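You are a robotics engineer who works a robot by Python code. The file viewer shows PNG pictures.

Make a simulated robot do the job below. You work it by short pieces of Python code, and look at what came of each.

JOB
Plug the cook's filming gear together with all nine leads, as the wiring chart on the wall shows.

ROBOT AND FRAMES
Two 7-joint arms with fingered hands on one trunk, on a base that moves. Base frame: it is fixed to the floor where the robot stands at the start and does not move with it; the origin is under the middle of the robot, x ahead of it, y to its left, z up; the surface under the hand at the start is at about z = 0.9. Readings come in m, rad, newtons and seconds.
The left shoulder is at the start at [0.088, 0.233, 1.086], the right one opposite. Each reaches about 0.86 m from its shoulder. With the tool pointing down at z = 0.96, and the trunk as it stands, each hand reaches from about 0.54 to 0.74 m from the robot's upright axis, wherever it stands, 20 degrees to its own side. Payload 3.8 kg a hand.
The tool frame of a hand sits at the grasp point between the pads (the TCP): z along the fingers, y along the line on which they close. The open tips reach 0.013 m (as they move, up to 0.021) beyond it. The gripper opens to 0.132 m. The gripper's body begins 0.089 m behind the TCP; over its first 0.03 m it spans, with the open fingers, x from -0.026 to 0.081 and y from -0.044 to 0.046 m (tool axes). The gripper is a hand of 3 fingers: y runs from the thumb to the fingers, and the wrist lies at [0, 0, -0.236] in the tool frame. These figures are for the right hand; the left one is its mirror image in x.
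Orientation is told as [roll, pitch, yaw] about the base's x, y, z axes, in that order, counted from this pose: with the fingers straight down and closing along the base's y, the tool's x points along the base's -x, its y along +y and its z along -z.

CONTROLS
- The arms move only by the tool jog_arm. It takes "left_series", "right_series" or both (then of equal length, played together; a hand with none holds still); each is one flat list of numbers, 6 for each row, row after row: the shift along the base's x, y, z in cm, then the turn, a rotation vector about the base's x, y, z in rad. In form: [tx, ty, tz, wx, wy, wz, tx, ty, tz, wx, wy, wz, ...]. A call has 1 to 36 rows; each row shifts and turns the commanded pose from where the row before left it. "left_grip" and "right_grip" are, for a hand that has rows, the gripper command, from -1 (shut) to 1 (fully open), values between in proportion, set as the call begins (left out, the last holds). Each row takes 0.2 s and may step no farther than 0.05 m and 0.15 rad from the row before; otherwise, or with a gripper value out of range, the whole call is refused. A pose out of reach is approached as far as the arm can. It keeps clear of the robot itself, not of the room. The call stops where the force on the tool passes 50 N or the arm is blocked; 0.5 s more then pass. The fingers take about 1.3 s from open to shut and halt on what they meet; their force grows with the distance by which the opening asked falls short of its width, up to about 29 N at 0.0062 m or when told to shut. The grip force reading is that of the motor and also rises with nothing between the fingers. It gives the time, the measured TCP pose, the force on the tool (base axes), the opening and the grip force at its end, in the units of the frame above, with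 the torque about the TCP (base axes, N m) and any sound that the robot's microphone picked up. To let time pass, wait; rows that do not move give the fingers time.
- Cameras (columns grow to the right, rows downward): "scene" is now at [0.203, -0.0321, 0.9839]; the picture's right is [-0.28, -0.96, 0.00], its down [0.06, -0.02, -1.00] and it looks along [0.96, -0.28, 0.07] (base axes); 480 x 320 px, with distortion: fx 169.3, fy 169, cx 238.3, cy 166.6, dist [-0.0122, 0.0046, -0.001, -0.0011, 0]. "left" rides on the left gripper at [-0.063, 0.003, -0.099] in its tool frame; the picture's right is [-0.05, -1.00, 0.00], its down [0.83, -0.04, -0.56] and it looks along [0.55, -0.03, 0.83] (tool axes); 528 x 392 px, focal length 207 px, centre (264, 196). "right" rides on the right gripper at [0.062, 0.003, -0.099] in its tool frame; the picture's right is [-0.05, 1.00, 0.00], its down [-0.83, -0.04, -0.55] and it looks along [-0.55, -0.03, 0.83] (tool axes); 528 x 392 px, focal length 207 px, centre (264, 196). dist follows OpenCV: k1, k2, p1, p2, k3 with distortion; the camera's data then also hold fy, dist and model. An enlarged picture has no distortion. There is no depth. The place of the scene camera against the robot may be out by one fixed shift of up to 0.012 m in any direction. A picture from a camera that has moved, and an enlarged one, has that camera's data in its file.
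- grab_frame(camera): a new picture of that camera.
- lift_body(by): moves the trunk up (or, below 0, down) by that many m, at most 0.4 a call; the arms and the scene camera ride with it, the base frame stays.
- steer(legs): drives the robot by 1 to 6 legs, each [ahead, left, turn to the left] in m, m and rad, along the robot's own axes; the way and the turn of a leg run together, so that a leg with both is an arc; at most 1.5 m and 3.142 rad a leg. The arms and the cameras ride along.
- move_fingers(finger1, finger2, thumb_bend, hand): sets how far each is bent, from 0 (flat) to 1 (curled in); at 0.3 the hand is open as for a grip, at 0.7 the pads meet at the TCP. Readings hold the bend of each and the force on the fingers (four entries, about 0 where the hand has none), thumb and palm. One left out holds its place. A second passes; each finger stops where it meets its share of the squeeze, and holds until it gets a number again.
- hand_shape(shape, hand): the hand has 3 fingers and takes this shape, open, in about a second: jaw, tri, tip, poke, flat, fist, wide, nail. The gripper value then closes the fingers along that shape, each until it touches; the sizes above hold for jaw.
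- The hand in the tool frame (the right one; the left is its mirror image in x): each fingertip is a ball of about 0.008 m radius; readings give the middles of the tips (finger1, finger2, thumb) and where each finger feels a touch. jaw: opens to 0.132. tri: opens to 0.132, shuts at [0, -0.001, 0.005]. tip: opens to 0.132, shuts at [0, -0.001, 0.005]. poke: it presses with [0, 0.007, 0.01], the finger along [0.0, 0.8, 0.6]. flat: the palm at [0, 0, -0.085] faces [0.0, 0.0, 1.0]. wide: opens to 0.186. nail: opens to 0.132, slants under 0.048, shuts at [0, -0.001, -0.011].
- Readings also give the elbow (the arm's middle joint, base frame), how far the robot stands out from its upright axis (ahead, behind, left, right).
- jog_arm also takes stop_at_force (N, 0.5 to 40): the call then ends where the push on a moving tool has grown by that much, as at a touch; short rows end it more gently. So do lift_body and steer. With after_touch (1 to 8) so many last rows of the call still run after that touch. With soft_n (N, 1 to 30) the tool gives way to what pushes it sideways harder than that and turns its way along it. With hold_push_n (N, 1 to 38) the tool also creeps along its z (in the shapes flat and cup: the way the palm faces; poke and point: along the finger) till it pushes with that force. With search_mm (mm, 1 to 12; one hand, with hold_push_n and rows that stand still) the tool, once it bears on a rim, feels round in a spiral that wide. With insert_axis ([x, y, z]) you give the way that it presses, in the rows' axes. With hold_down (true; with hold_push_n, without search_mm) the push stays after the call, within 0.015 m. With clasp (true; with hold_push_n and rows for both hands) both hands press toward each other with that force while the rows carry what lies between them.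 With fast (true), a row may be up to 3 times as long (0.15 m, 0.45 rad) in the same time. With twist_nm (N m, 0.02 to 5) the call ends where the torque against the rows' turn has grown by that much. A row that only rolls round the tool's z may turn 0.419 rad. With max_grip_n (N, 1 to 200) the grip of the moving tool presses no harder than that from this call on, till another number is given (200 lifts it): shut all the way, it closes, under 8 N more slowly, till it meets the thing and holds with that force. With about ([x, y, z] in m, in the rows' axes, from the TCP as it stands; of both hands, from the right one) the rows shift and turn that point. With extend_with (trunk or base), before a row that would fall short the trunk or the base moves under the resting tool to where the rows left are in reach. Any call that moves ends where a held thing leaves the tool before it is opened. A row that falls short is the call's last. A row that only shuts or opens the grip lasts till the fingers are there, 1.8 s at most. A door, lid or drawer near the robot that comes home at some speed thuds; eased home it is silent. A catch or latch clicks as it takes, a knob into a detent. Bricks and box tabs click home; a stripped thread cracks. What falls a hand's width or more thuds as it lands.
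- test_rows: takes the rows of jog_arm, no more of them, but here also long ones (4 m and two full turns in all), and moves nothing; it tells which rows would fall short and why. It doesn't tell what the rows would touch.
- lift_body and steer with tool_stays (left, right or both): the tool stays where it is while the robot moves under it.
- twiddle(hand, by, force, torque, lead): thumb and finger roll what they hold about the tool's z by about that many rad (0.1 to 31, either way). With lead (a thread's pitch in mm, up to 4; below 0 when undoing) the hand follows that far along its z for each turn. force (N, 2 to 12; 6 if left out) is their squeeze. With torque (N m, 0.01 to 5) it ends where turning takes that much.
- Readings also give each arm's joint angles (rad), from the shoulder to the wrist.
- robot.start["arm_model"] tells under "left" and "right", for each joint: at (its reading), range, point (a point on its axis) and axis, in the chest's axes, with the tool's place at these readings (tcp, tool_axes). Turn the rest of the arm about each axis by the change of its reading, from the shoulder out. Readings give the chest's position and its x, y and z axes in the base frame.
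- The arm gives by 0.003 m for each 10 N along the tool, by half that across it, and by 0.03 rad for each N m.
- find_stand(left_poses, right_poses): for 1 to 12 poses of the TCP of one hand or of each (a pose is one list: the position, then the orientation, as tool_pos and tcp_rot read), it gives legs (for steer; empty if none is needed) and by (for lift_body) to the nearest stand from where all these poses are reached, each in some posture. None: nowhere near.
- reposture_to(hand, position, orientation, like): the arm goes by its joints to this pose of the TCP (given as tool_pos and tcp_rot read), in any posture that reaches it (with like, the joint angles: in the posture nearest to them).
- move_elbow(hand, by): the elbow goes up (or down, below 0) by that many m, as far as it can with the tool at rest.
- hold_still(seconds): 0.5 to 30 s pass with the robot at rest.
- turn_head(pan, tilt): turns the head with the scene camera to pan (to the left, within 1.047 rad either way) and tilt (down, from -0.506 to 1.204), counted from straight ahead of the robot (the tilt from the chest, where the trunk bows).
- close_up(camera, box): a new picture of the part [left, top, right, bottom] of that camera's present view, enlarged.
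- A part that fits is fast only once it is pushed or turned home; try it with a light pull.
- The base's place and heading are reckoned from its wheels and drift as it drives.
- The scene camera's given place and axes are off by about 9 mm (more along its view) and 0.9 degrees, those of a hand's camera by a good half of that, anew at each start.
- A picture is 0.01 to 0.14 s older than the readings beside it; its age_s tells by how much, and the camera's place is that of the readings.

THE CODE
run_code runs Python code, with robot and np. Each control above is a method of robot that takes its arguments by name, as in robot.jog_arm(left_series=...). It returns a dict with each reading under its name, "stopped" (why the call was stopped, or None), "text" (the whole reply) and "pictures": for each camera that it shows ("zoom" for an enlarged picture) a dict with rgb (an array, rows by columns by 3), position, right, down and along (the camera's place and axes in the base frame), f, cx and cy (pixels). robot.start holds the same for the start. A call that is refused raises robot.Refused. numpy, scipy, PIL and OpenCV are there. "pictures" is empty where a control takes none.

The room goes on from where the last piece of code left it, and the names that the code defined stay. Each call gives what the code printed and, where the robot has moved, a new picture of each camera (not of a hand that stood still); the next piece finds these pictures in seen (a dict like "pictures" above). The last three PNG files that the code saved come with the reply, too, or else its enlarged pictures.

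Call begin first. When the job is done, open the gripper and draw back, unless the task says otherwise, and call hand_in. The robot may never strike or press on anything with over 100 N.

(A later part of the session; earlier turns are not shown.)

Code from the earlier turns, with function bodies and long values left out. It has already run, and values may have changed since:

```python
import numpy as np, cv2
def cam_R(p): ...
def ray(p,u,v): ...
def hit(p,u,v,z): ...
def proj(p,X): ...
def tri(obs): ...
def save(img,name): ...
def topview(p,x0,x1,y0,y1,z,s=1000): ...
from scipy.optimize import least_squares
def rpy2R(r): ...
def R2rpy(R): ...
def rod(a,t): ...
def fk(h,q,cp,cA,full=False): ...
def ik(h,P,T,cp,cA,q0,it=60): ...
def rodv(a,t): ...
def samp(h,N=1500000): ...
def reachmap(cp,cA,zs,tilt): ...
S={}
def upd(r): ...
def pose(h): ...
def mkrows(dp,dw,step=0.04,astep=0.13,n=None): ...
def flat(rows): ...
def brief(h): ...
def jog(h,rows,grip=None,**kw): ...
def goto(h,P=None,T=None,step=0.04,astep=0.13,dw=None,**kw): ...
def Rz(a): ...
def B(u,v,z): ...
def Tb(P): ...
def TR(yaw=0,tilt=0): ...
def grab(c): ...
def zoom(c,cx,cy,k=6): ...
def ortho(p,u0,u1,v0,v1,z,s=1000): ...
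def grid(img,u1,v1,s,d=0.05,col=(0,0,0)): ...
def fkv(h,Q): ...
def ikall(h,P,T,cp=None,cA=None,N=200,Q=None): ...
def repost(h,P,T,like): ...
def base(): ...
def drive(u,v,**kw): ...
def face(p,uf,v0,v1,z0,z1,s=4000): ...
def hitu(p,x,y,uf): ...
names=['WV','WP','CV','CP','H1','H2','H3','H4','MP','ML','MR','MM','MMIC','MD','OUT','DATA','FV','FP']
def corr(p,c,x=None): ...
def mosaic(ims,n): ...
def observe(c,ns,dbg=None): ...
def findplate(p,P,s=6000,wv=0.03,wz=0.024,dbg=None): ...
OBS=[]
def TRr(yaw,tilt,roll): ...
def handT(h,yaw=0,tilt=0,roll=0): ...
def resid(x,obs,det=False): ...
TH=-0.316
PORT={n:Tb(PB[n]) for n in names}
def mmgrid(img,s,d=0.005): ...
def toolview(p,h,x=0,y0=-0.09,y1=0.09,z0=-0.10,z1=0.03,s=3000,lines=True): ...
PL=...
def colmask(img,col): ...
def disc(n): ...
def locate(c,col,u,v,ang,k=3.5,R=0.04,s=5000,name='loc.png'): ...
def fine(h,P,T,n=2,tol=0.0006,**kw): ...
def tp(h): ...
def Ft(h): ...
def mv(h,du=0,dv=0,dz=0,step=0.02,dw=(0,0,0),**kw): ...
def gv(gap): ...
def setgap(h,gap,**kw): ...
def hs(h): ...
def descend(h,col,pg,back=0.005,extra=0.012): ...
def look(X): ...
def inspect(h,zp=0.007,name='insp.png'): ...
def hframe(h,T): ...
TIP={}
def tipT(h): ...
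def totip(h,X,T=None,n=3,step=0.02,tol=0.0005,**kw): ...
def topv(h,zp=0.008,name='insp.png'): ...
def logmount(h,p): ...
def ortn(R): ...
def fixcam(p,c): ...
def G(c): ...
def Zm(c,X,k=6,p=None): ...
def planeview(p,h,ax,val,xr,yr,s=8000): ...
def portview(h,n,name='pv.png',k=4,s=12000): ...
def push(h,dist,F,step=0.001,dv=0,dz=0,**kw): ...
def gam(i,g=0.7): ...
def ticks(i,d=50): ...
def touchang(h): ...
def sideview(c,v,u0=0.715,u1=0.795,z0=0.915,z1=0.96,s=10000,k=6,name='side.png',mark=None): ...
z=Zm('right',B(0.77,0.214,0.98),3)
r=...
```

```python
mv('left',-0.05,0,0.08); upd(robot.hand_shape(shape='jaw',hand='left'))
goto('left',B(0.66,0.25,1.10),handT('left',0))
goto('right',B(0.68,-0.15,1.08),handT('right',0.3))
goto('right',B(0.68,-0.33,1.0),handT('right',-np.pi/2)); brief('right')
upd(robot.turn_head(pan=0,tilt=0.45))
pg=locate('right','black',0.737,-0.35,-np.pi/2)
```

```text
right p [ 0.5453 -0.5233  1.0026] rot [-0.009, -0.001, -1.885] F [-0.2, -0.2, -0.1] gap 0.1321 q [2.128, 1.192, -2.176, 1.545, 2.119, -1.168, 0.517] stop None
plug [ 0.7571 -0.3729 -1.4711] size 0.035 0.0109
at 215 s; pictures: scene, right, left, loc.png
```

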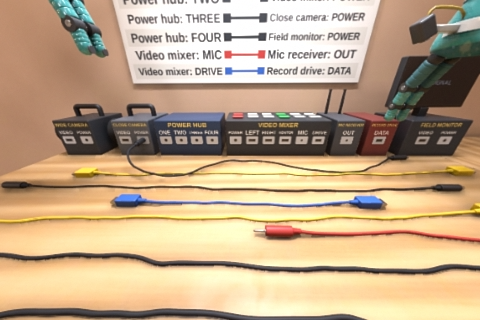

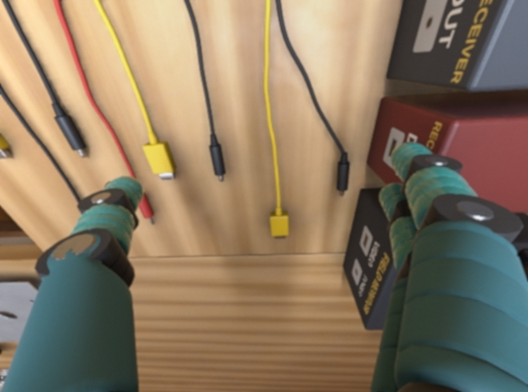

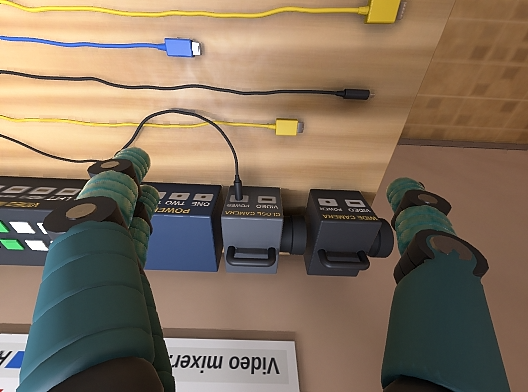

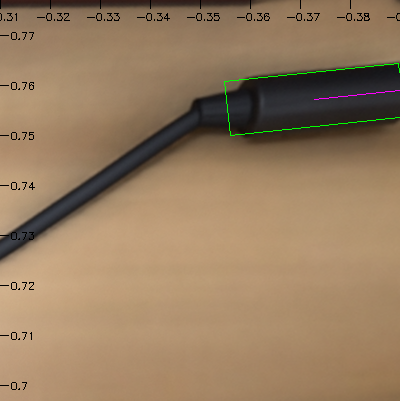

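```python
def topzoom(c,u,v,R=0.06,k=2.5,z=0.905,s=5000,name='top.png',d=0.01):
    p=Zm(c,B(u,v,z),k); img=ortho(p,u-R,u+R,v-R,v+R,z,s)
    for a in np.arange(np.ceil((u-R)/d)*d,u+R,d):
        for b in np.arange(np.ceil((v-R)/d)*d,v+R,d): cv2.circle(img,(int(round((v+R-b)*s)),int(round((u+R-a)*s))),1,(0,255,0),-1)
    img=grid(img,u+R,v+R,s,d*2 if s*d<45 else d,(0,255,0))
    if name: save(img,name)
    return img
topzoom('right',0.73,-0.37,0.075,2.0)
```

```text
at 215 s; pictures: top.png
```

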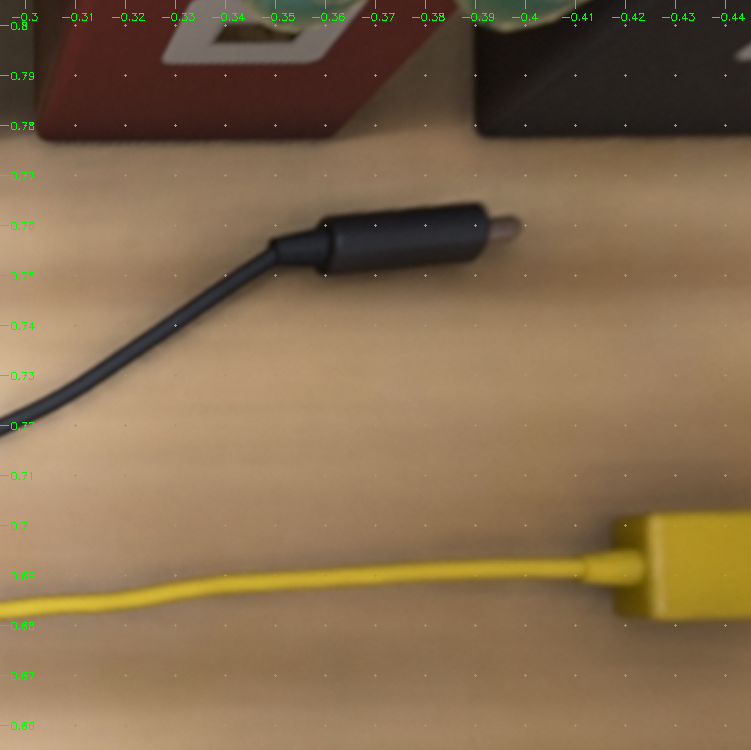

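```python
goto('right',B(0.68,-0.36,0.99),handT('right',-np.pi/2))
r=upd(robot.move_fingers(finger1=0.9,finger2=0.3,thumb_bend=0.05,hand='right')); upd(robot.hold_still(seconds=0.7)); print(S['right_fingertips'],S['right_bend'])
def tipsT(h):
    P,T=pose(h); return np.array([Tb(P+T@np.array(f)) for f in S[h+'_fingertips']])
print(tipsT('right'))
look(pose('right')[0]); save(Zm('scene',pose('right')[0]+[0,0,0.02],3)['rgb'],'a.png')
```

```text
[[0.0122, -0.0124, -0.011], [-0.0117, 0.0746, 0.0047], [-0.0003, -0.0935, -0.0067]] [0.82, 0.3, 0.32]
[[ 0.6653 -0.3479  1.0008]
 [ 0.7522 -0.3721  0.9853]
 [ 0.5842 -0.3601  0.9962]]
at 220 s; pictures: scene, right, a.png
```

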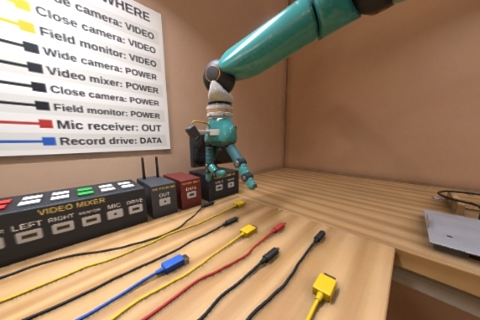

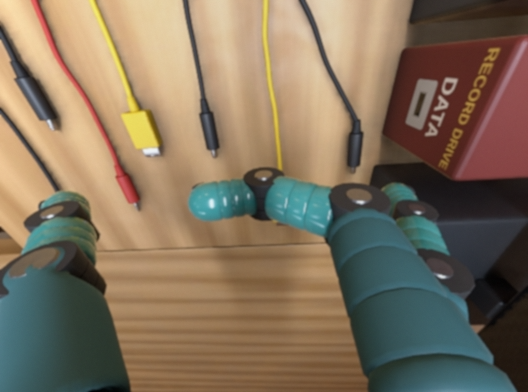

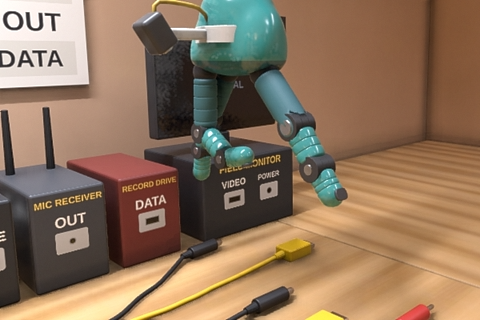

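```python
upd(robot.move_fingers(thumb_bend=0.0,hand='right'))
def fingerto(h,i,X,T,**kw):
    fine(h,B(*X)-T@np.array(S[h+'_fingertips'][i]),T,**kw)
T=handT('right',-np.pi/2,0,-0.04)
fingerto('right',1,[0.765,-0.376,0.945],T,n=1,stop_at_force=3)
fingerto('right',1,[0.773,-0.376,0.928],T,n=2,stop_at_force=3); print(tipsT('right'))
r=jog('right',mkrows([0,0,-0.019],[0,0,0],step=0.002),stop_at_force=2.5); print(r['stopped'],tipsT('right'),S['right_finger forces'])
save(gam(Zm('right',B(0.76,-0.375,0.91),3)['rgb'][::-1,::-1]),'a.png')
```

```text
[[ 0.6814 -0.3526  0.9621]
 [ 0.7731 -0.3759  0.9277]
 [ 0.6002 -0.3657  0.9512]]
None [[ 0.6806 -0.3522  0.9437]
 [ 0.7724 -0.3754  0.9095]
 [ 0.5994 -0.3654  0.9327]] [0.1, 0.0, 0.0, 0.0, 0.0, 0.0]
at 226 s; pictures: scene, right, a.png
```

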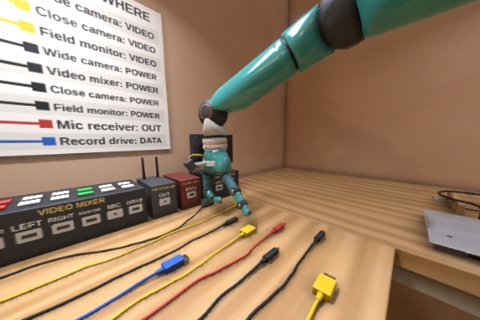

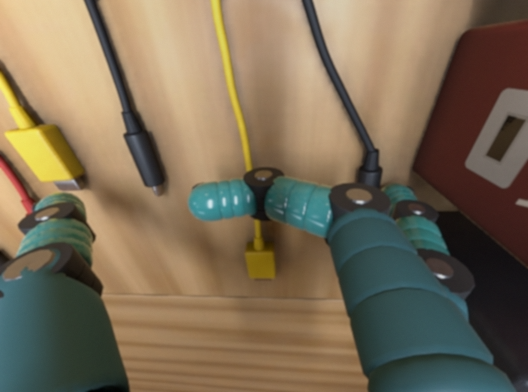

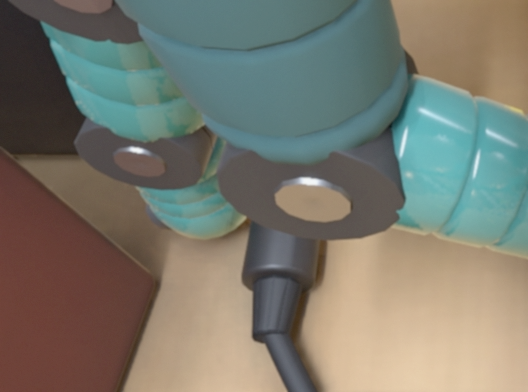

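```python
mv('right',dz=-0.001)
r=push('right',-0.041,4,step=0.003)
save(gam(Zm('right',B(0.72,-0.375,0.91),3)['rgb'][::-1,::-1]),'a.png')
mv('right',0.003,0,0.0); mv('right',0,0,0.06); upd(robot.hand_shape(shape='jaw',hand='right'))
goto('right',B(0.69,-0.37,0.99),handT('right',-np.pi/2))
topzoom('right',0.71,-0.37,0.075,2.0)
```

```text
moved [-40.9  -2.1   0.1] F [-0.4 -0.8 -0.3] gap 0.068  []
at 234 s; pictures: scene, right, a.png, top.png
```

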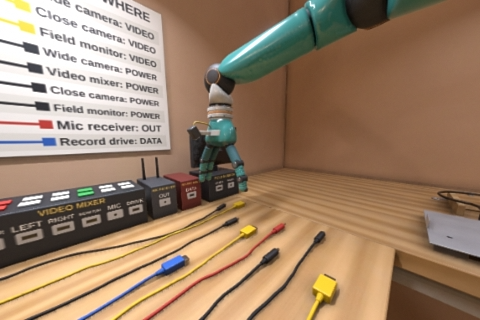

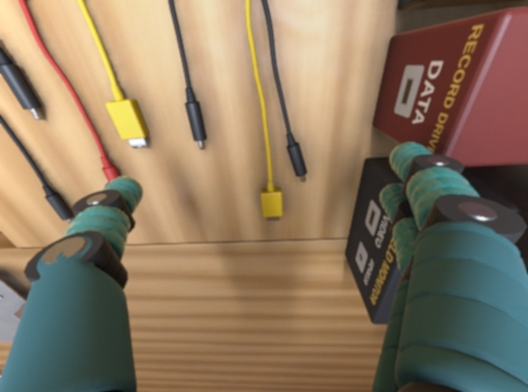

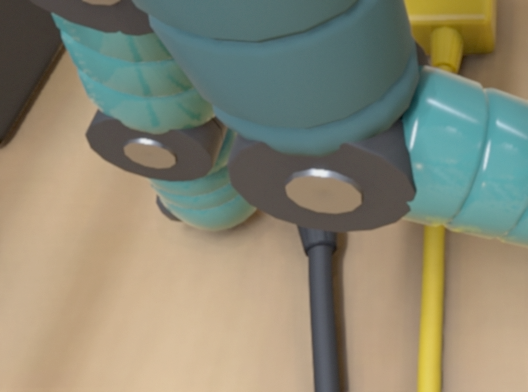

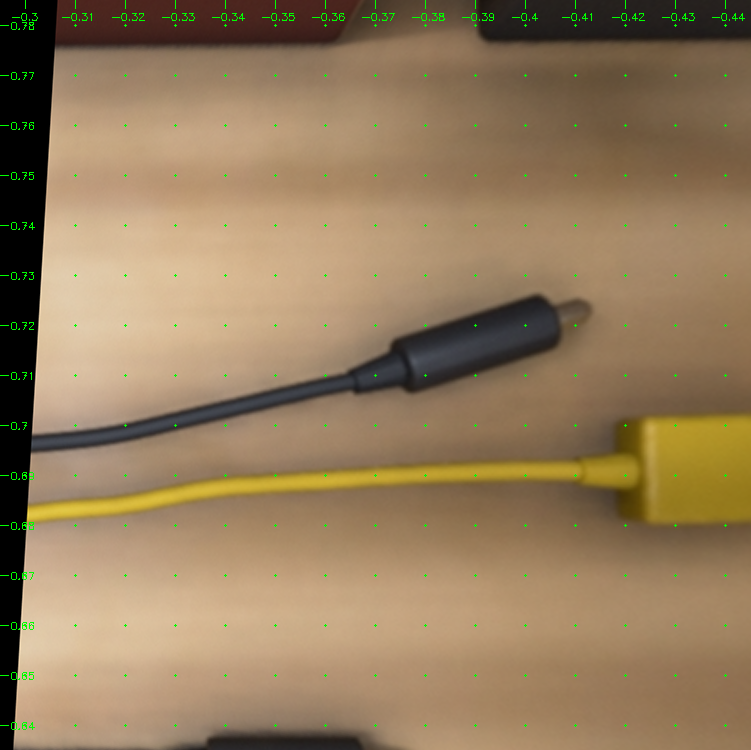

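```python
upd(robot.move_fingers(thumb_bend=0.0,hand='right'))
T=handT('right',-np.pi/2)
fingerto('right',1,[0.714,-0.452,0.935],T,n=2); print(tipsT('right'))
r=jog('right',mkrows([0,0,-0.0255],[0,0,0],step=0.002),stop_at_force=2.5); print(r['stopped'],tipsT('right'))
r=push('right',-0.024,4,step=0.003)
mv('right',0.003,0,0.0); mv('right',0,0,0.06); upd(robot.hand_shape(shape='jaw',hand='right'))
goto('right',B(0.70,-0.385,0.98),handT('right',-1.25)); upd(robot.hold_still(seconds=0.5))
topzoom('right',0.70,-0.39,0.06,2.0)
pg=locate('right','black',0.716,-0.39,-1.25,k=2.5)
```

```text
[[ 0.7151 -0.4288  0.9346]
 [ 0.7153 -0.4529  0.9346]
 [ 0.545  -0.4415  0.9491]]
None [[ 0.7138 -0.4303  0.9087]
 [ 0.7141 -0.4544  0.9087]
 [ 0.5438 -0.4429  0.9232]]
moved [-20.9  -0.2  -0.7] F [ 1.2 -0.5  0.3] gap 0.1559  []
plug [ 0.7161 -0.3891 -1.2649] size 0.0348 0.0106
at 245 s; pictures: scene, right, top.png, loc.png
```

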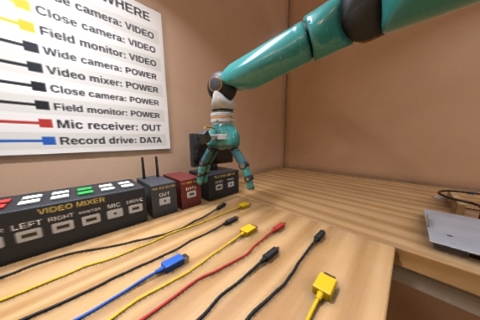

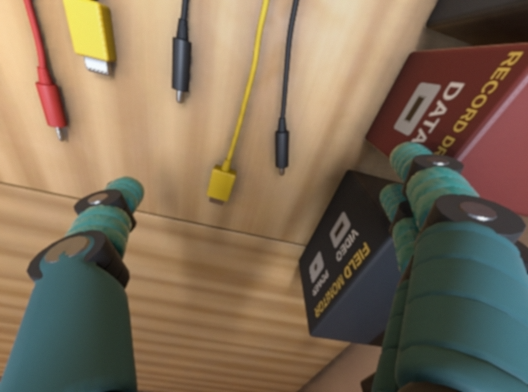

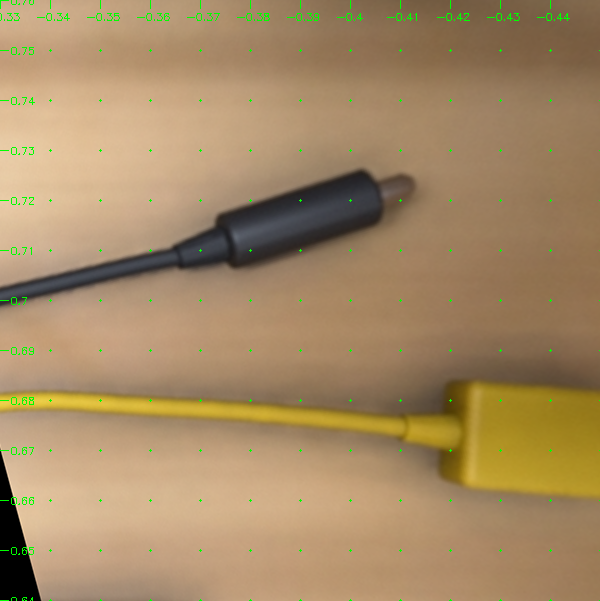

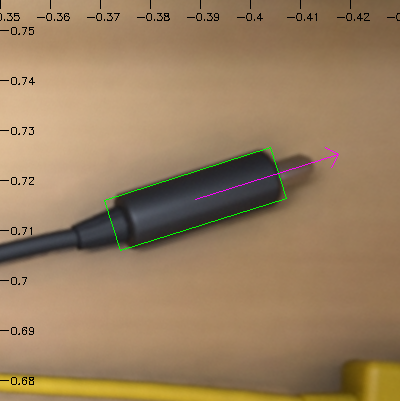

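```python
LAT={'left':0.002,'right':0.0}
def descend(h,col,pg,back=0.006,extra=0.010,roll=0,tilt=0):
    d=np.array([np.cos(pg[2]),np.sin(pg[2])]); l=np.array([-d[1],d[0]]); c=pg[:2]-back*d-LAT[h]*l; T=handT(h,pg[2],tilt,roll)
    setgap(h,PL[col]['w']+extra)
    fine(h,B(*c,max(tp(h)[2],0.935)),T,n=1)
    fine(h,B(*c,0.930),T,n=1,stop_at_force=4)
    r=jog(h,mkrows(B(*(c-tp(h)[:2]),-0.022),[0,0,0],step=0.002),stop_at_force=2.5)
    print('touch z',tp(h)[2],bool(r['stopped']),'err',tp(h)[:2]-c); hs(h)
def pinch(h,press=4,g=10):
    r=jog(h,[[0]*6]*4,hold_push_n=press); print('pressed',tp(h),Ft(h).round(1))
    r=jog(h,[[0]*6]*3,grip=-1,max_grip_n=g,hold_push_n=press); hs(h); print(touchang(h))
descend('right','black',np.array([0.7163,-0.390,-1.265]))
topv('right',0.008)
```

```text
touch z 0.9142 True err [ 0.0003 -0.0001]
right tcp [ 0.7148 -0.3844  0.9142] F [-0.4 -1.1 -1. ] gap 0.0215 grip 0.0 ff [0.1, 0.0, 0.1, 0.1, 0.6, 0.1] tips [[0.0115, 0.0193, 0.0052], [-0.0116, 0.0199, 0.0054], [0.0005, -0.02, 0.0035]] stopped in row 10 (right hand): the force on the tool changed by as much as was asked; the commanded pose now lies on the row's line, as far along as the tool got
at 253 s; pictures: scene, right, insp.png
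```

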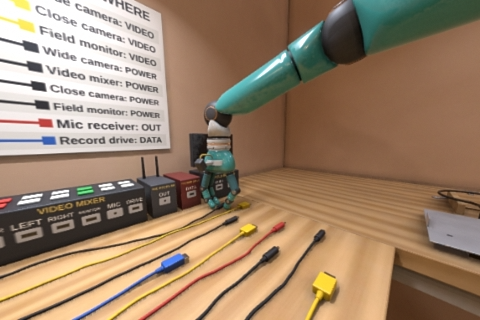

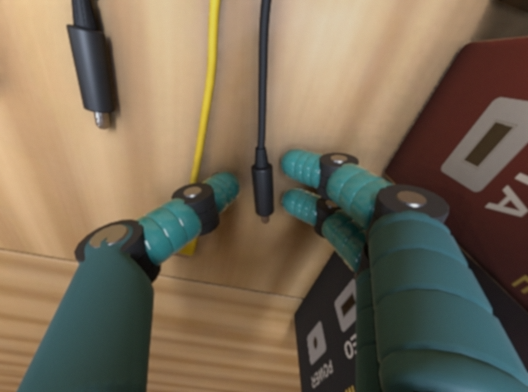

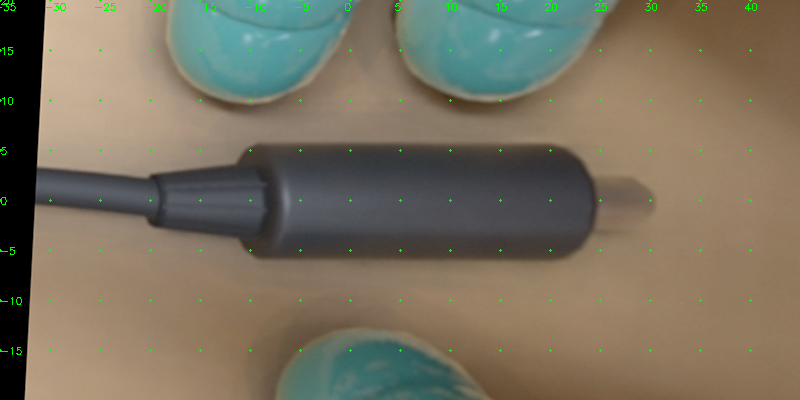

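```python
LAT['right']=-0.0015
pinch('right',5,10)
a=topv('right',0.007)
mv('right',dz=0.025,step=0.008); hs('right'); print([touchang('right') for _ in range(1)])
def meanang(h,n=4):
    A=[]
    for i in range(n):
        upd(robot.hold_still(seconds=0.5)); A.append([x if x is not None else np.nan for x in touchang(h)])
    return np.nanmean(A,0).round(0)
print(meanang('right')); hs('right')
b=topv('right',0.007); save(np.vstack([a,b]),'insp.png')
```

```text
pressed [ 0.7152 -0.3836  0.9146] [-0.8 -0.2  6.4]
right tcp [ 0.7142 -0.382   0.9153] F [-1.1 -0.6  3.2] gap 0.0066 grip 10.1 ff [2.4, 2.2, 0.0, 0.0, 8.4, 0.0] tips [[0.0119, 0.0106, 0.0046], [-0.0119, 0.0109, 0.0052], [0.0003, -0.0129, 0.004]] None
[23.0, 16.0, 58.0]
right tcp [ 0.7161 -0.3827  0.9372] F [-0.5 -0.2  0.2] gap 0.0077 grip 6.9 ff [3.0, 3.0, 0.0, 0.1, 6.1, 0.0] tips [[0.0119, 0.0106, 0.0046], [-0.0119, 0.0109, 0.0052], [0.0001, -0.0116, 0.0036]] None
[[26.0, 5.0, 17.0]]
[14.  4. 18.]
right tcp [ 0.7161 -0.3826  0.9371] F [-0.4  0.9  0.3] gap 0.0077 grip 7.1 ff [2.9, 3.1, 0.0, 0.0, 6.2, 0.0] tips [[0.0119, 0.0106, 0.0046], [-0.0119, 0.0109, 0.0052], [0.0001, -0.0116, 0.0036]] None
at 259 s; pictures: scene, right, insp.png
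```

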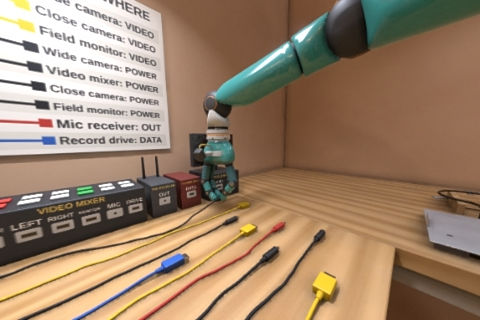

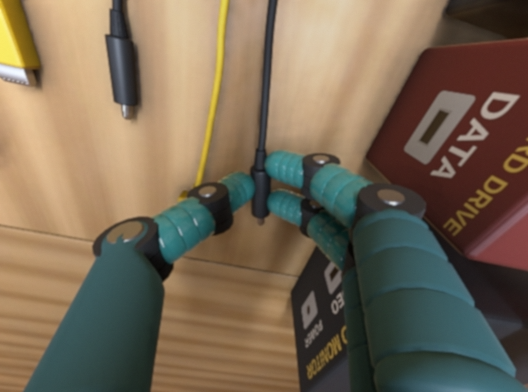

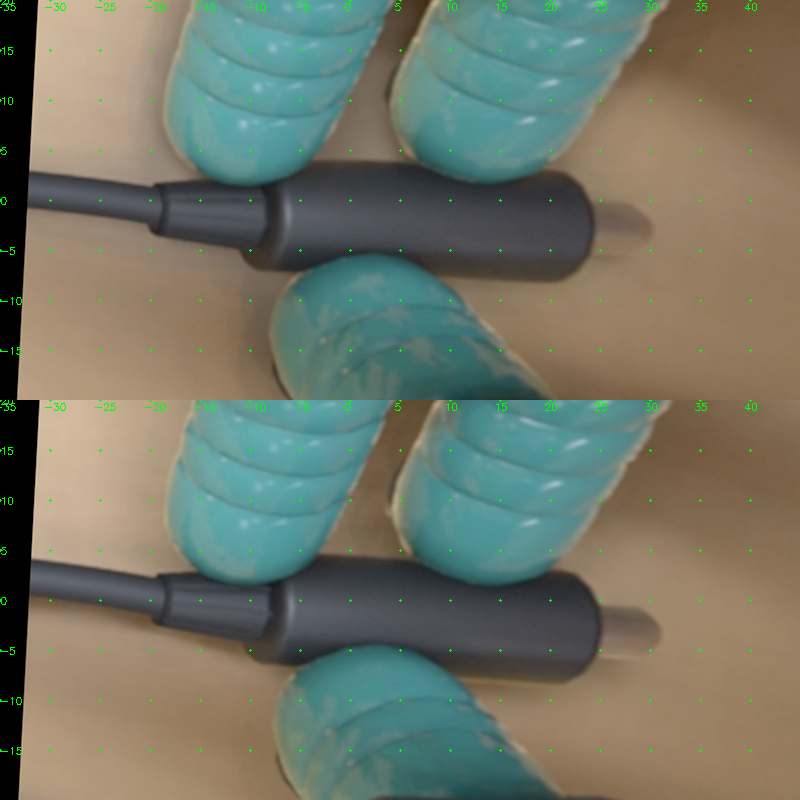

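```python
MAP={n:PORT[n].copy() for n in names}
def reloc(ns=None,c='scene',apply=True):
    global TH,PORT
    n0=len(OBS); o=observe(c,ns or names); obs=OBS[n0:]; del OBS[n0:]
    if len(obs)<2: print('reloc: too few',list(o)); return
    ref=np.mean([MAP[ob[1]] for ob in obs],0); cur=np.mean([PORT[ob[1]]-MAP[ob[1]] for ob in obs],0)
    def X(x,n): return B(*(Rz(x[2])@(MAP[n]-ref)+ref+cur+[x[0],x[1],0]))
    def f(x):
        out=[]
        for cc,n,raw,uv in obs:
            p=corr(raw,cc); out.append((proj(p,X(x,n))-uv)/p['f']*np.linalg.norm(X(x,n)-p['position'])*1000)
        return np.r_[np.ravel(out),x[2]*20]
    s=least_squares(f,np.zeros(3),loss='soft_l1',f_scale=0.5,x_scale=0.001)
    print('reloc',list(o),'shift',s.x,'res',np.abs(s.fun).max().round(2))
    if apply:
        PBn={n:X(s.x,n) for n in names}; TH+=s.x[2]; PORT={n:Tb(PBn[n]) for n in names}; print('TH',TH,'offset to map',PORT['MP']-MAP['MP'],'base',base())
goto('right',B(0.695,-0.37,0.965),handT('right',-0.6),step=0.015,astep=0.08)
goto('right',B(0.70,-0.32,0.97),handT('right',0.4),step=0.015,astep=0.08)
goto('right',B(0.70,-0.24,0.97),handT('right',0.9),step=0.015,astep=0.08); hs('right')
upd(robot.turn_head(pan=-0.2,tilt=0.45))
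```

```text
right tcp [ 0.7005 -0.2402  0.9687] F [-0.2  0.3  0.3] gap 0.0051 grip 6.9 ff [3.1, 2.6, 0.1, 0.0, 5.7, 0.0] tips [[0.0119, 0.0104, 0.0053], [-0.0119, 0.0109, 0.0052], [0.0001, -0.0116, 0.0036]] None
at 267 s; pictures: scene, right
```

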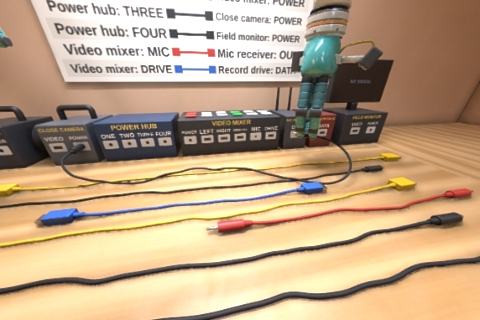

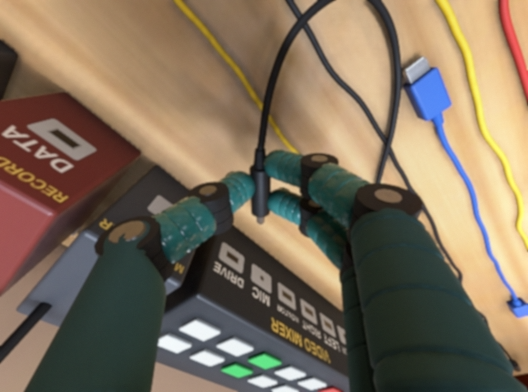

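```python
goto('right',B(0.70,-0.22,0.97),handT('right',1.3),step=0.015,astep=0.08)
t0=S['time_s']; r=drive(0.168,0.285,stop_at_force=8); print(S['time_s']-t0); hs('right'); print(meanang('right',3))
upd(robot.turn_head(pan=-0.45,tilt=0.4)); upd(robot.hold_still(seconds=0.5))
reloc(['CV','H1','H2','ML','MR','MM','MD','OUT'])
```

```text
base [0.1717 0.1868 0.01  ] stopped in leg 1: the robot was blocked (the scanner: something stands in the base's way); the commanded pose is now the measured one
7.600000000000023
right tcp [ 0.7    -0.0156  0.971 ] F [-0.4 -1.1  0.2] gap 0.0051 grip 7.0 ff [3.1, 2.5, 0.1, 0.0, 5.7, 0.0] tips [[0.0119, 0.0104, 0.0053], [-0.0119, 0.0109, 0.0052], [0.0001, -0.0116, 0.0036]] stopped in leg 1: the robot was blocked (the scanner: something stands in the base's way); the commanded pose is now the measured one
[15. 18. 33.]
reloc ['CV', 'H1', 'H2', 'MM', 'MD', 'OUT'] shift [0.004  0.0039 0.0024] res 1.7
TH -0.31357406642275265 offset to map [0.004 0.002 0.   ] base [0.1722 0.1864 0.0076]
at 280 s; pictures: scene, right, left, 675_zoom.png, 676_zoom.png, 677_zoom.png
```

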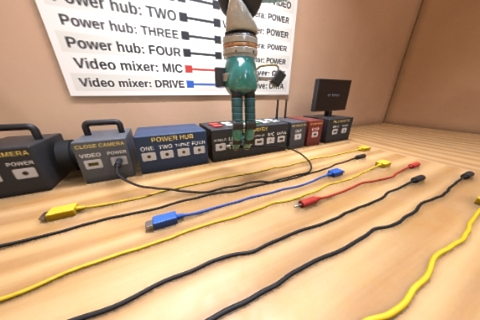

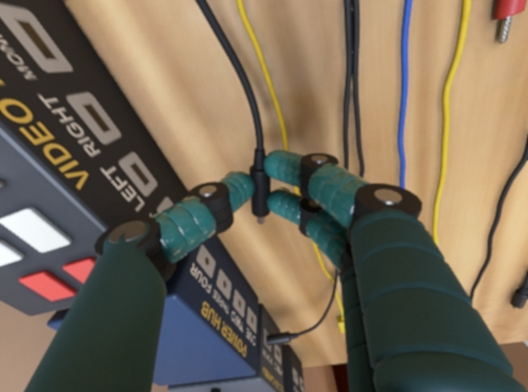

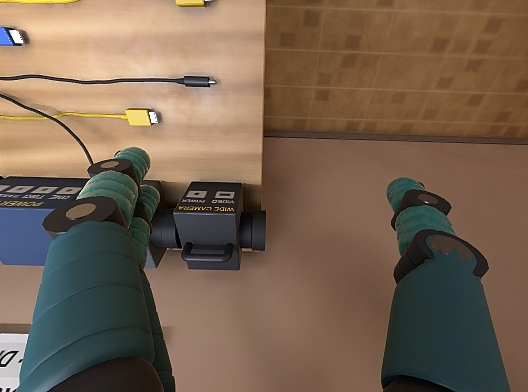

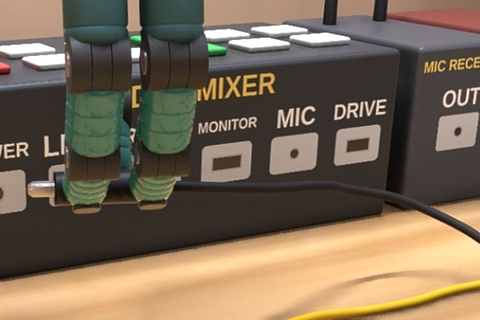

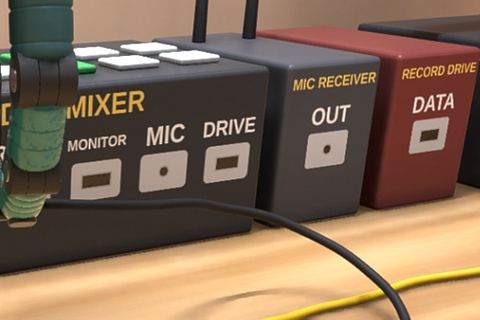

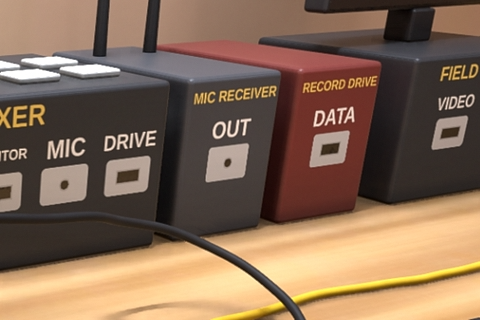

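```python
zs,zh=inspect('right',0.008,'i0.png')
TIP['right']=dict(o=np.array([0.030,-0.003,0.008]),T=handT('right',0.05))
goto('right',B(0.71,0.06,0.965),handT('right',0.6),step=0.015,astep=0.08)
totip('right',PORT['H3']+[-0.02,0,0.008],n=1,step=0.01,astep=0.08); hs('right')
Tv=handT('left',-np.pi/2,0.3); Pv=B(0.757,0.36,1.05)
goto('left',B(0.70,0.42,1.09),Tv); goto('left',Pv,Tv); brief('left')
totip('right',PORT['H3']+[-0.008,0,0],n=2); upd(robot.hold_still(seconds=0.5)); print(meanang('right',3))
a=topv('right',0.008); b=sideview('left',PORT['H3'][1],mark=tipT('right')); save(np.vstack([a,b]),'insp.png'); d=portview('right','H3')
```

```text
right tcp [0.7357 0.0873 0.9546] F [ 0.1  0.4 -0.1] gap 0.0051 grip 6.7 ff [3.1, 2.4, 0.0, 0.0, 5.5, 0.1] tips [[0.0119, 0.0104, 0.0053], [-0.0119, 0.0109, 0.0052], [0.0001, -0.0116, 0.0036]] None
left p [0.8328 0.1084 1.0512] rot [0.002, 0.303, 1.256] F [-0.9, 0.8, -1.2] gap 0.132 q [1.775, 0.883, -1.412, 1.047, 2.04, -1.464, -2.627] stop None
[29. 26. 17.]
no plate; map-tip mm [8.8 0.5 1.7]
at 293 s; pictures: scene, right, left, side.png, insp.png, pv.png
```

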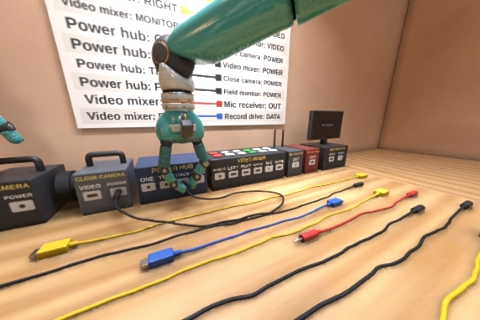

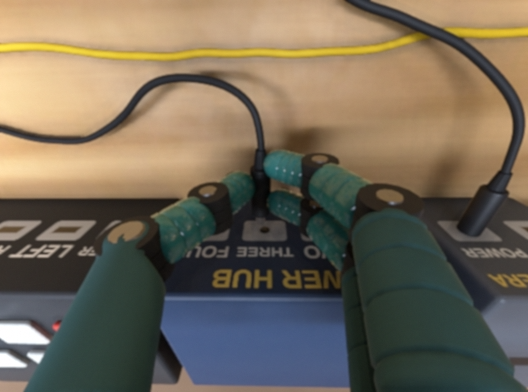

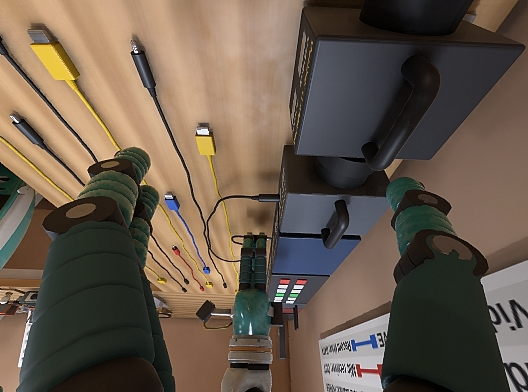

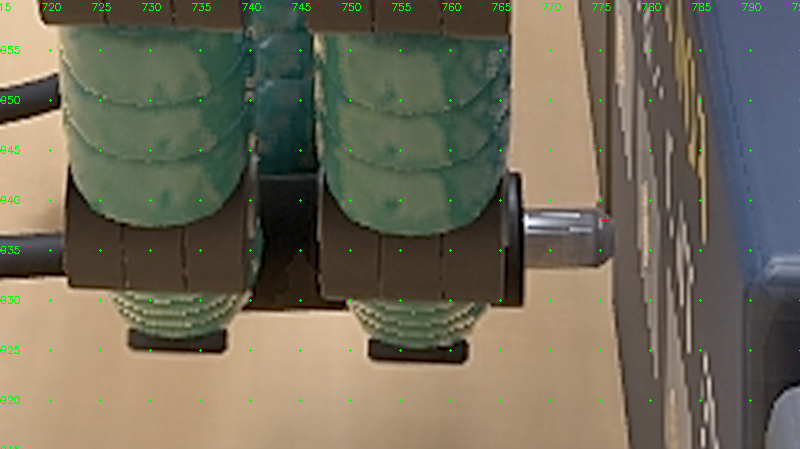

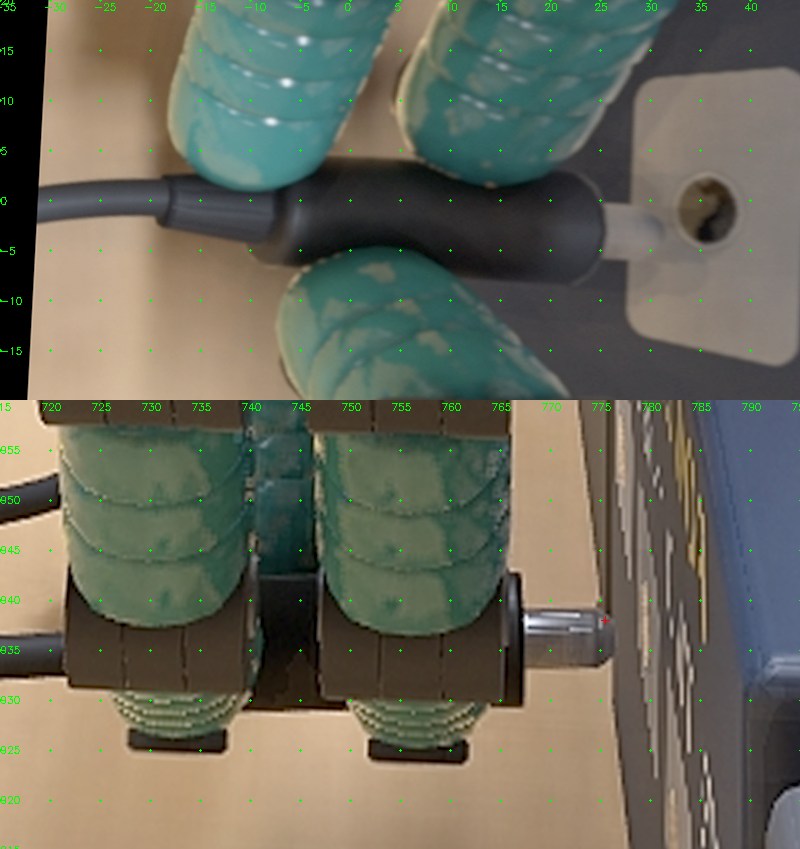

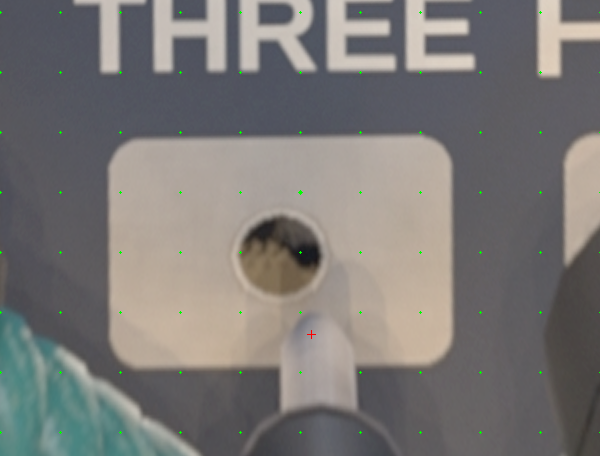

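```python
for n in names: PORT[n]=PORT[n]+[-0.004,0,0]
def plate2(p,P,s=8000,wv=0.024,wz=0.02):
    img=face(p,P[0],P[1]-wv,P[1]+wv,P[2]-wz,P[2]+wz,s)
    g=cv2.GaussianBlur(img[...,0],(0,0),1.2); t0,_=cv2.threshold(g,0,255,cv2.THRESH_OTSU); best=None
    for t in (t0,t0*1.12,t0*0.88,t0*1.25):
        m=cv2.morphologyEx((g>t).astype(np.uint8),cv2.MORPH_OPEN,disc(0.002*s))
        n,lab,st,ce=cv2.connectedComponentsWithStats(m)
        for i in range(1,n):
            x,y,w,h,a=st[i]
            if not(0.025<w/s<0.032 and a>0.4*0.028*0.019*s*s): continue
            mm=lab==i; rows=np.where(mm.sum(1)>0.3*w)[0]; top=rows[0]
            sub=mm[top+int(0.003*s):top+int(0.010*s)]
            l=np.median(sub.argmax(1)); r=np.median(mm.shape[1]-1-sub[:,::-1].argmax(1))
            cols=mm[:,int(l+0.003*s):int(r-0.003*s)]; top=np.median(cols.argmax(0))
            w=(r-l+1)/s; Q=np.array([P[0],P[1]+wv-(l+r)/2/s,P[2]+wz-(top-0.5)/s-w*0.340])
            d=np.linalg.norm(Q-P)
            if 0.026<w<0.031 and (best is None or d<best[0]): best=(d,Q,w,0)
        if best: break
    return None if best is None else best[1:]
def portview(h,n,name='pv.png',k=4,s=10000):
    P=PORT[n]; z=Zm(h,B(*P),k); r=plate2(z,P); Pt,Tt=z['tool']; tip=Tb(Pt+hframe(h,Tt)@TIP[h]['o'])
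    d=None
    if r is not None:
        d=r[0]-tip; print('plate',r[0],'w',round(r[1],4),'hole-tip mm',(d*1000).round(1))
    else: print('no plate; map-tip mm',((P-tip)*1000).round(1))
    img=gam(face(z,P[0],P[1]-0.02,P[1]+0.02,P[2]-0.021,P[2]+0.014,s))
    for dv in np.arange(-0.02,0.0201,0.005):
        for dz in np.arange(-0.02,0.0151,0.005): cv2.circle(img,(int(round((0.02-dv)*s)),int(round((0.014-dz)*s))),1 if abs(dv)+abs(dz)>1e-6 else 2,(0,255,0),-1)
    def mk(q,col): cv2.drawMarker(img,(int(round((P[1]+0.02-q[1])*s)),int(round((P[2]+0.014-q[2])*s))),col,0,9,1)
    mk(hitu(z,*proj(z,B(*tip)),P[0]),(255,0,0))
    if r is not None: mk(r[0],(0,255,255))
    portview.img=img
    if name: save(img,name)
    return d
OTH={'left':'right','right':'left'}
def both(h,n,name='both.png'):
    d=portview(h,n,None); P=PORT[n]
    b=sideview(OTH[h],P[1],u0=P[0]-0.065,u1=P[0]+0.008,z0=P[2]-0.018,z1=P[2]+0.017,mark=tipT(h),name=None)
    both.img=mosaic([b,portview.img],2)[:,:b.shape[1]+portview.img.shape[1]]
    if name: save(both.img,name)
    return d
TIP['right']['o']=np.array([0.031,-0.0034,0.0095])
mv('right',0,0.0031,0.0022); upd(robot.hold_still(seconds=0.5)); d=both('right','H3')
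```

```text
plate [0.78   0.0877 0.9391] w 0.0275 hole-tip mm [ 3.6 -0.7  0.2]
at 294 s; pictures: scene, right, both.png
```

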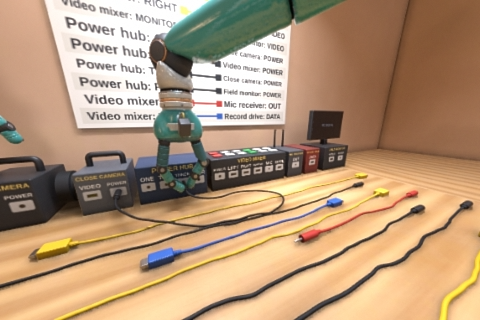

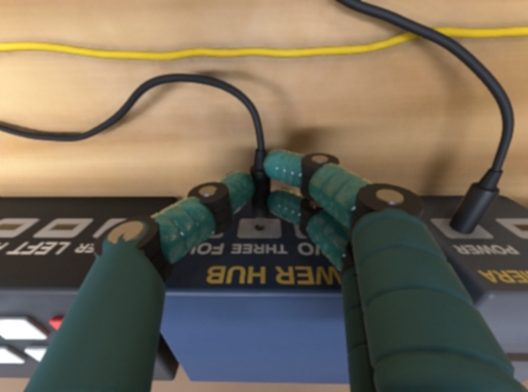

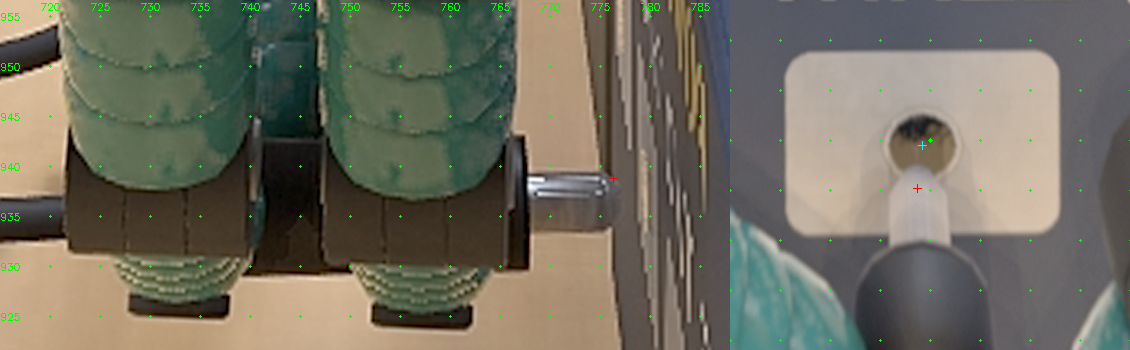

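```python
mv('right',0,-0.0003,0.001); 
r=push('right',0.0075,3.0); print(meanang('right',2)); hs('right'); d=both('right','H3')
```

```text
moved [5.4 1.  0.3] F [0.4 0.4 0.6] gap 0.0033 stopped in row 8 (right hand): the force on the tool changed []
[52. 60. 67.]
right tcp [0.7513 0.0923 0.9501] F [ 0.1 -0.3 -0.3] gap 0.0 grip 10.0 ff [0.0, 0.1, 0.0, 0.1, 0.0, 0.1] tips [[0.0126, 0.003, 0.0034], [-0.0127, 0.0032, 0.0039], [-0.0001, -0.0032, 0.0034]] None
no plate; map-tip mm [-1.9 -3.2 -1.1]
at 298 s; pictures: scene, right, both.png
```

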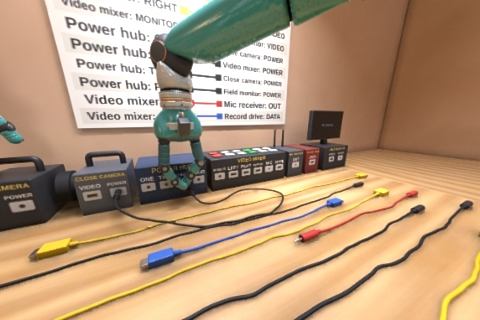

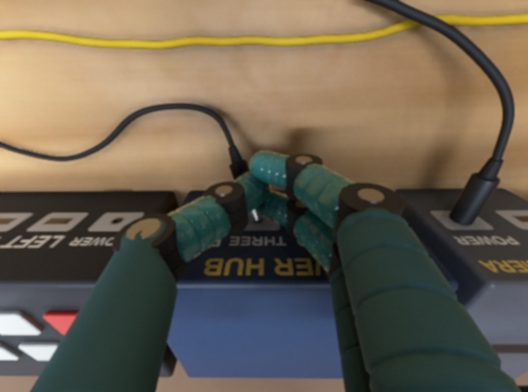

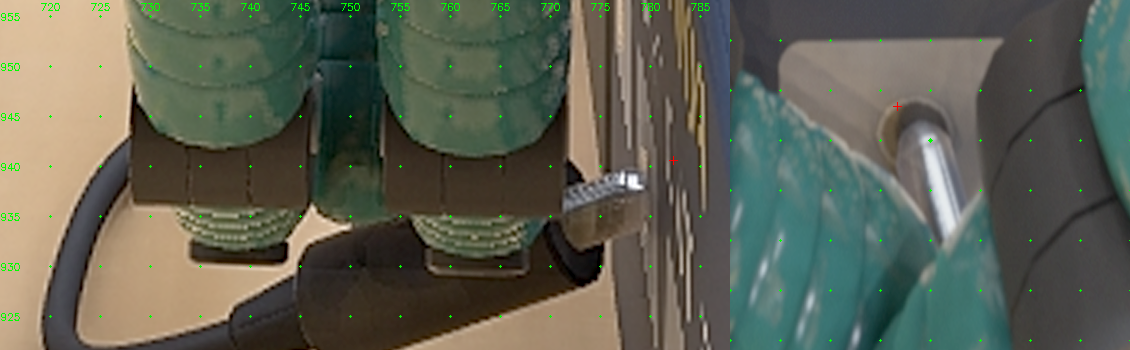

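```python
mv('right',dz=0.006); setgap('right',0.028); mv('right',du=-0.005,dz=0.03); upd(robot.hold_still(seconds=0.5))
X=B(*PORT['H3'])+B(-0.02,0,-0.008)
zs=Zm('left',X,6); zh=Zm('right',X,4)
save(np.hstack([ticks(gam(zs['rgb'])),ticks(gam(zh['rgb']))]),'a.png')
```

```text
at 301 s; pictures: scene, right, a.png
```

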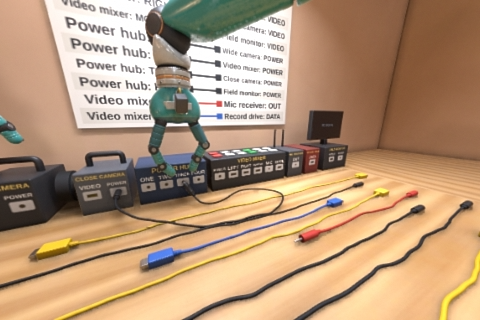

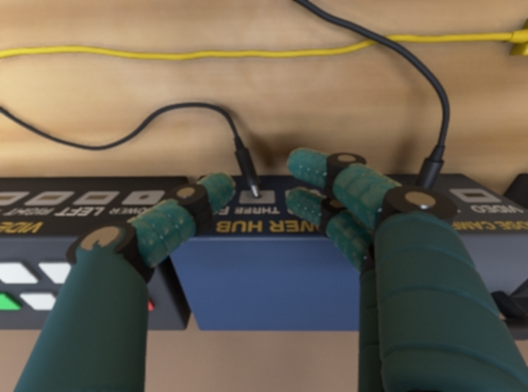

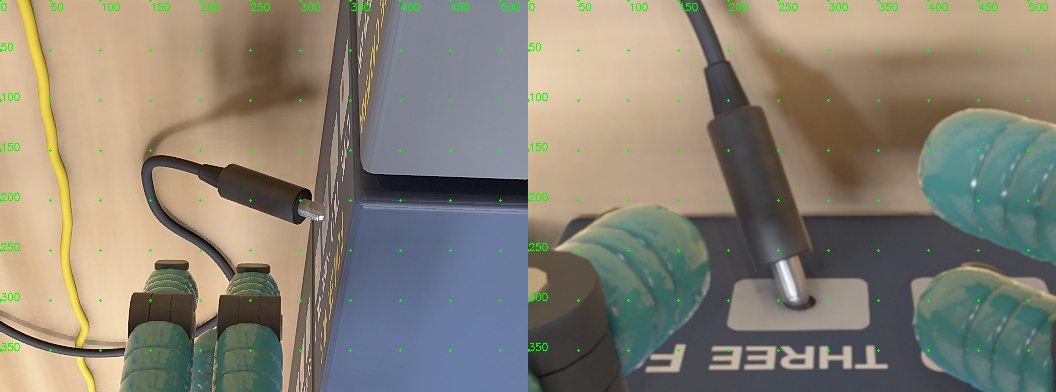

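```python
def plugpose(z1,a1,b1,z2,a2,b2):
    A,e1=tri([(z1,*a1),(z2,*a2)]); Bq,e2=tri([(z1,*b1),(z2,*b2)]); d=Tb(A-Bq); L=np.linalg.norm(d)
    yw,pt=np.arctan2(d[1],d[0]),np.arcsin(d[2]/L); print(Tb(A),Tb(Bq),'L',L,'yaw',yw,'pitch',pt,e1,e2); return Tb(A),yw,pt
def around(h,tipX,yw,pt,f=0.031,zo=0.0045):
    T=handT(h,yw,pt); TIP[h]=dict(o=np.array([f,LAT[h],zo]),T=T); dn=Tb(T[:,2])
    totip(h,tipX-0.025*dn,T,n=2); totip(h,tipX,T,n=2,stop_at_force=2); upd(robot.hold_still(seconds=0.5)); print((tipT(h)-tipX)*1000); hs(h)
tipX,yw,pt=plugpose(zs,(326,216),(200,171),zh,(272,304),(188,63))
around('right',tipX,yw,pt)
a=topv('right',0.0045); b=sideview('left',PORT['H3'][1],z0=0.905,z1=0.95,name=None); save(np.vstack([a,b]),'insp.png')
```

```text
[0.7802 0.0882 0.9387] [0.7386 0.0721 0.9153] L 0.05037666351452394 yaw 0.36930625167404174 pitch 0.4838565293377864 [array([0.4, 0.3]), array([ 0.2, -0.8])] [array([1.8, 0.9]), array([ 0.7, -3.6])]
[ 0.4646  0.0956 -2.1752]
right tcp [0.7525 0.0792 0.9263] F [0.2 0.1 0.7] gap 0.028 grip 0.0 ff [0.1, 0.0, 0.0, 0.0, 0.0, 0.0] tips [[0.0114, 0.0226, 0.0049], [-0.0118, 0.0218, 0.0044], [0.0006, -0.0233, 0.0044]] None
at 307 s; pictures: scene, right, insp.png
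```

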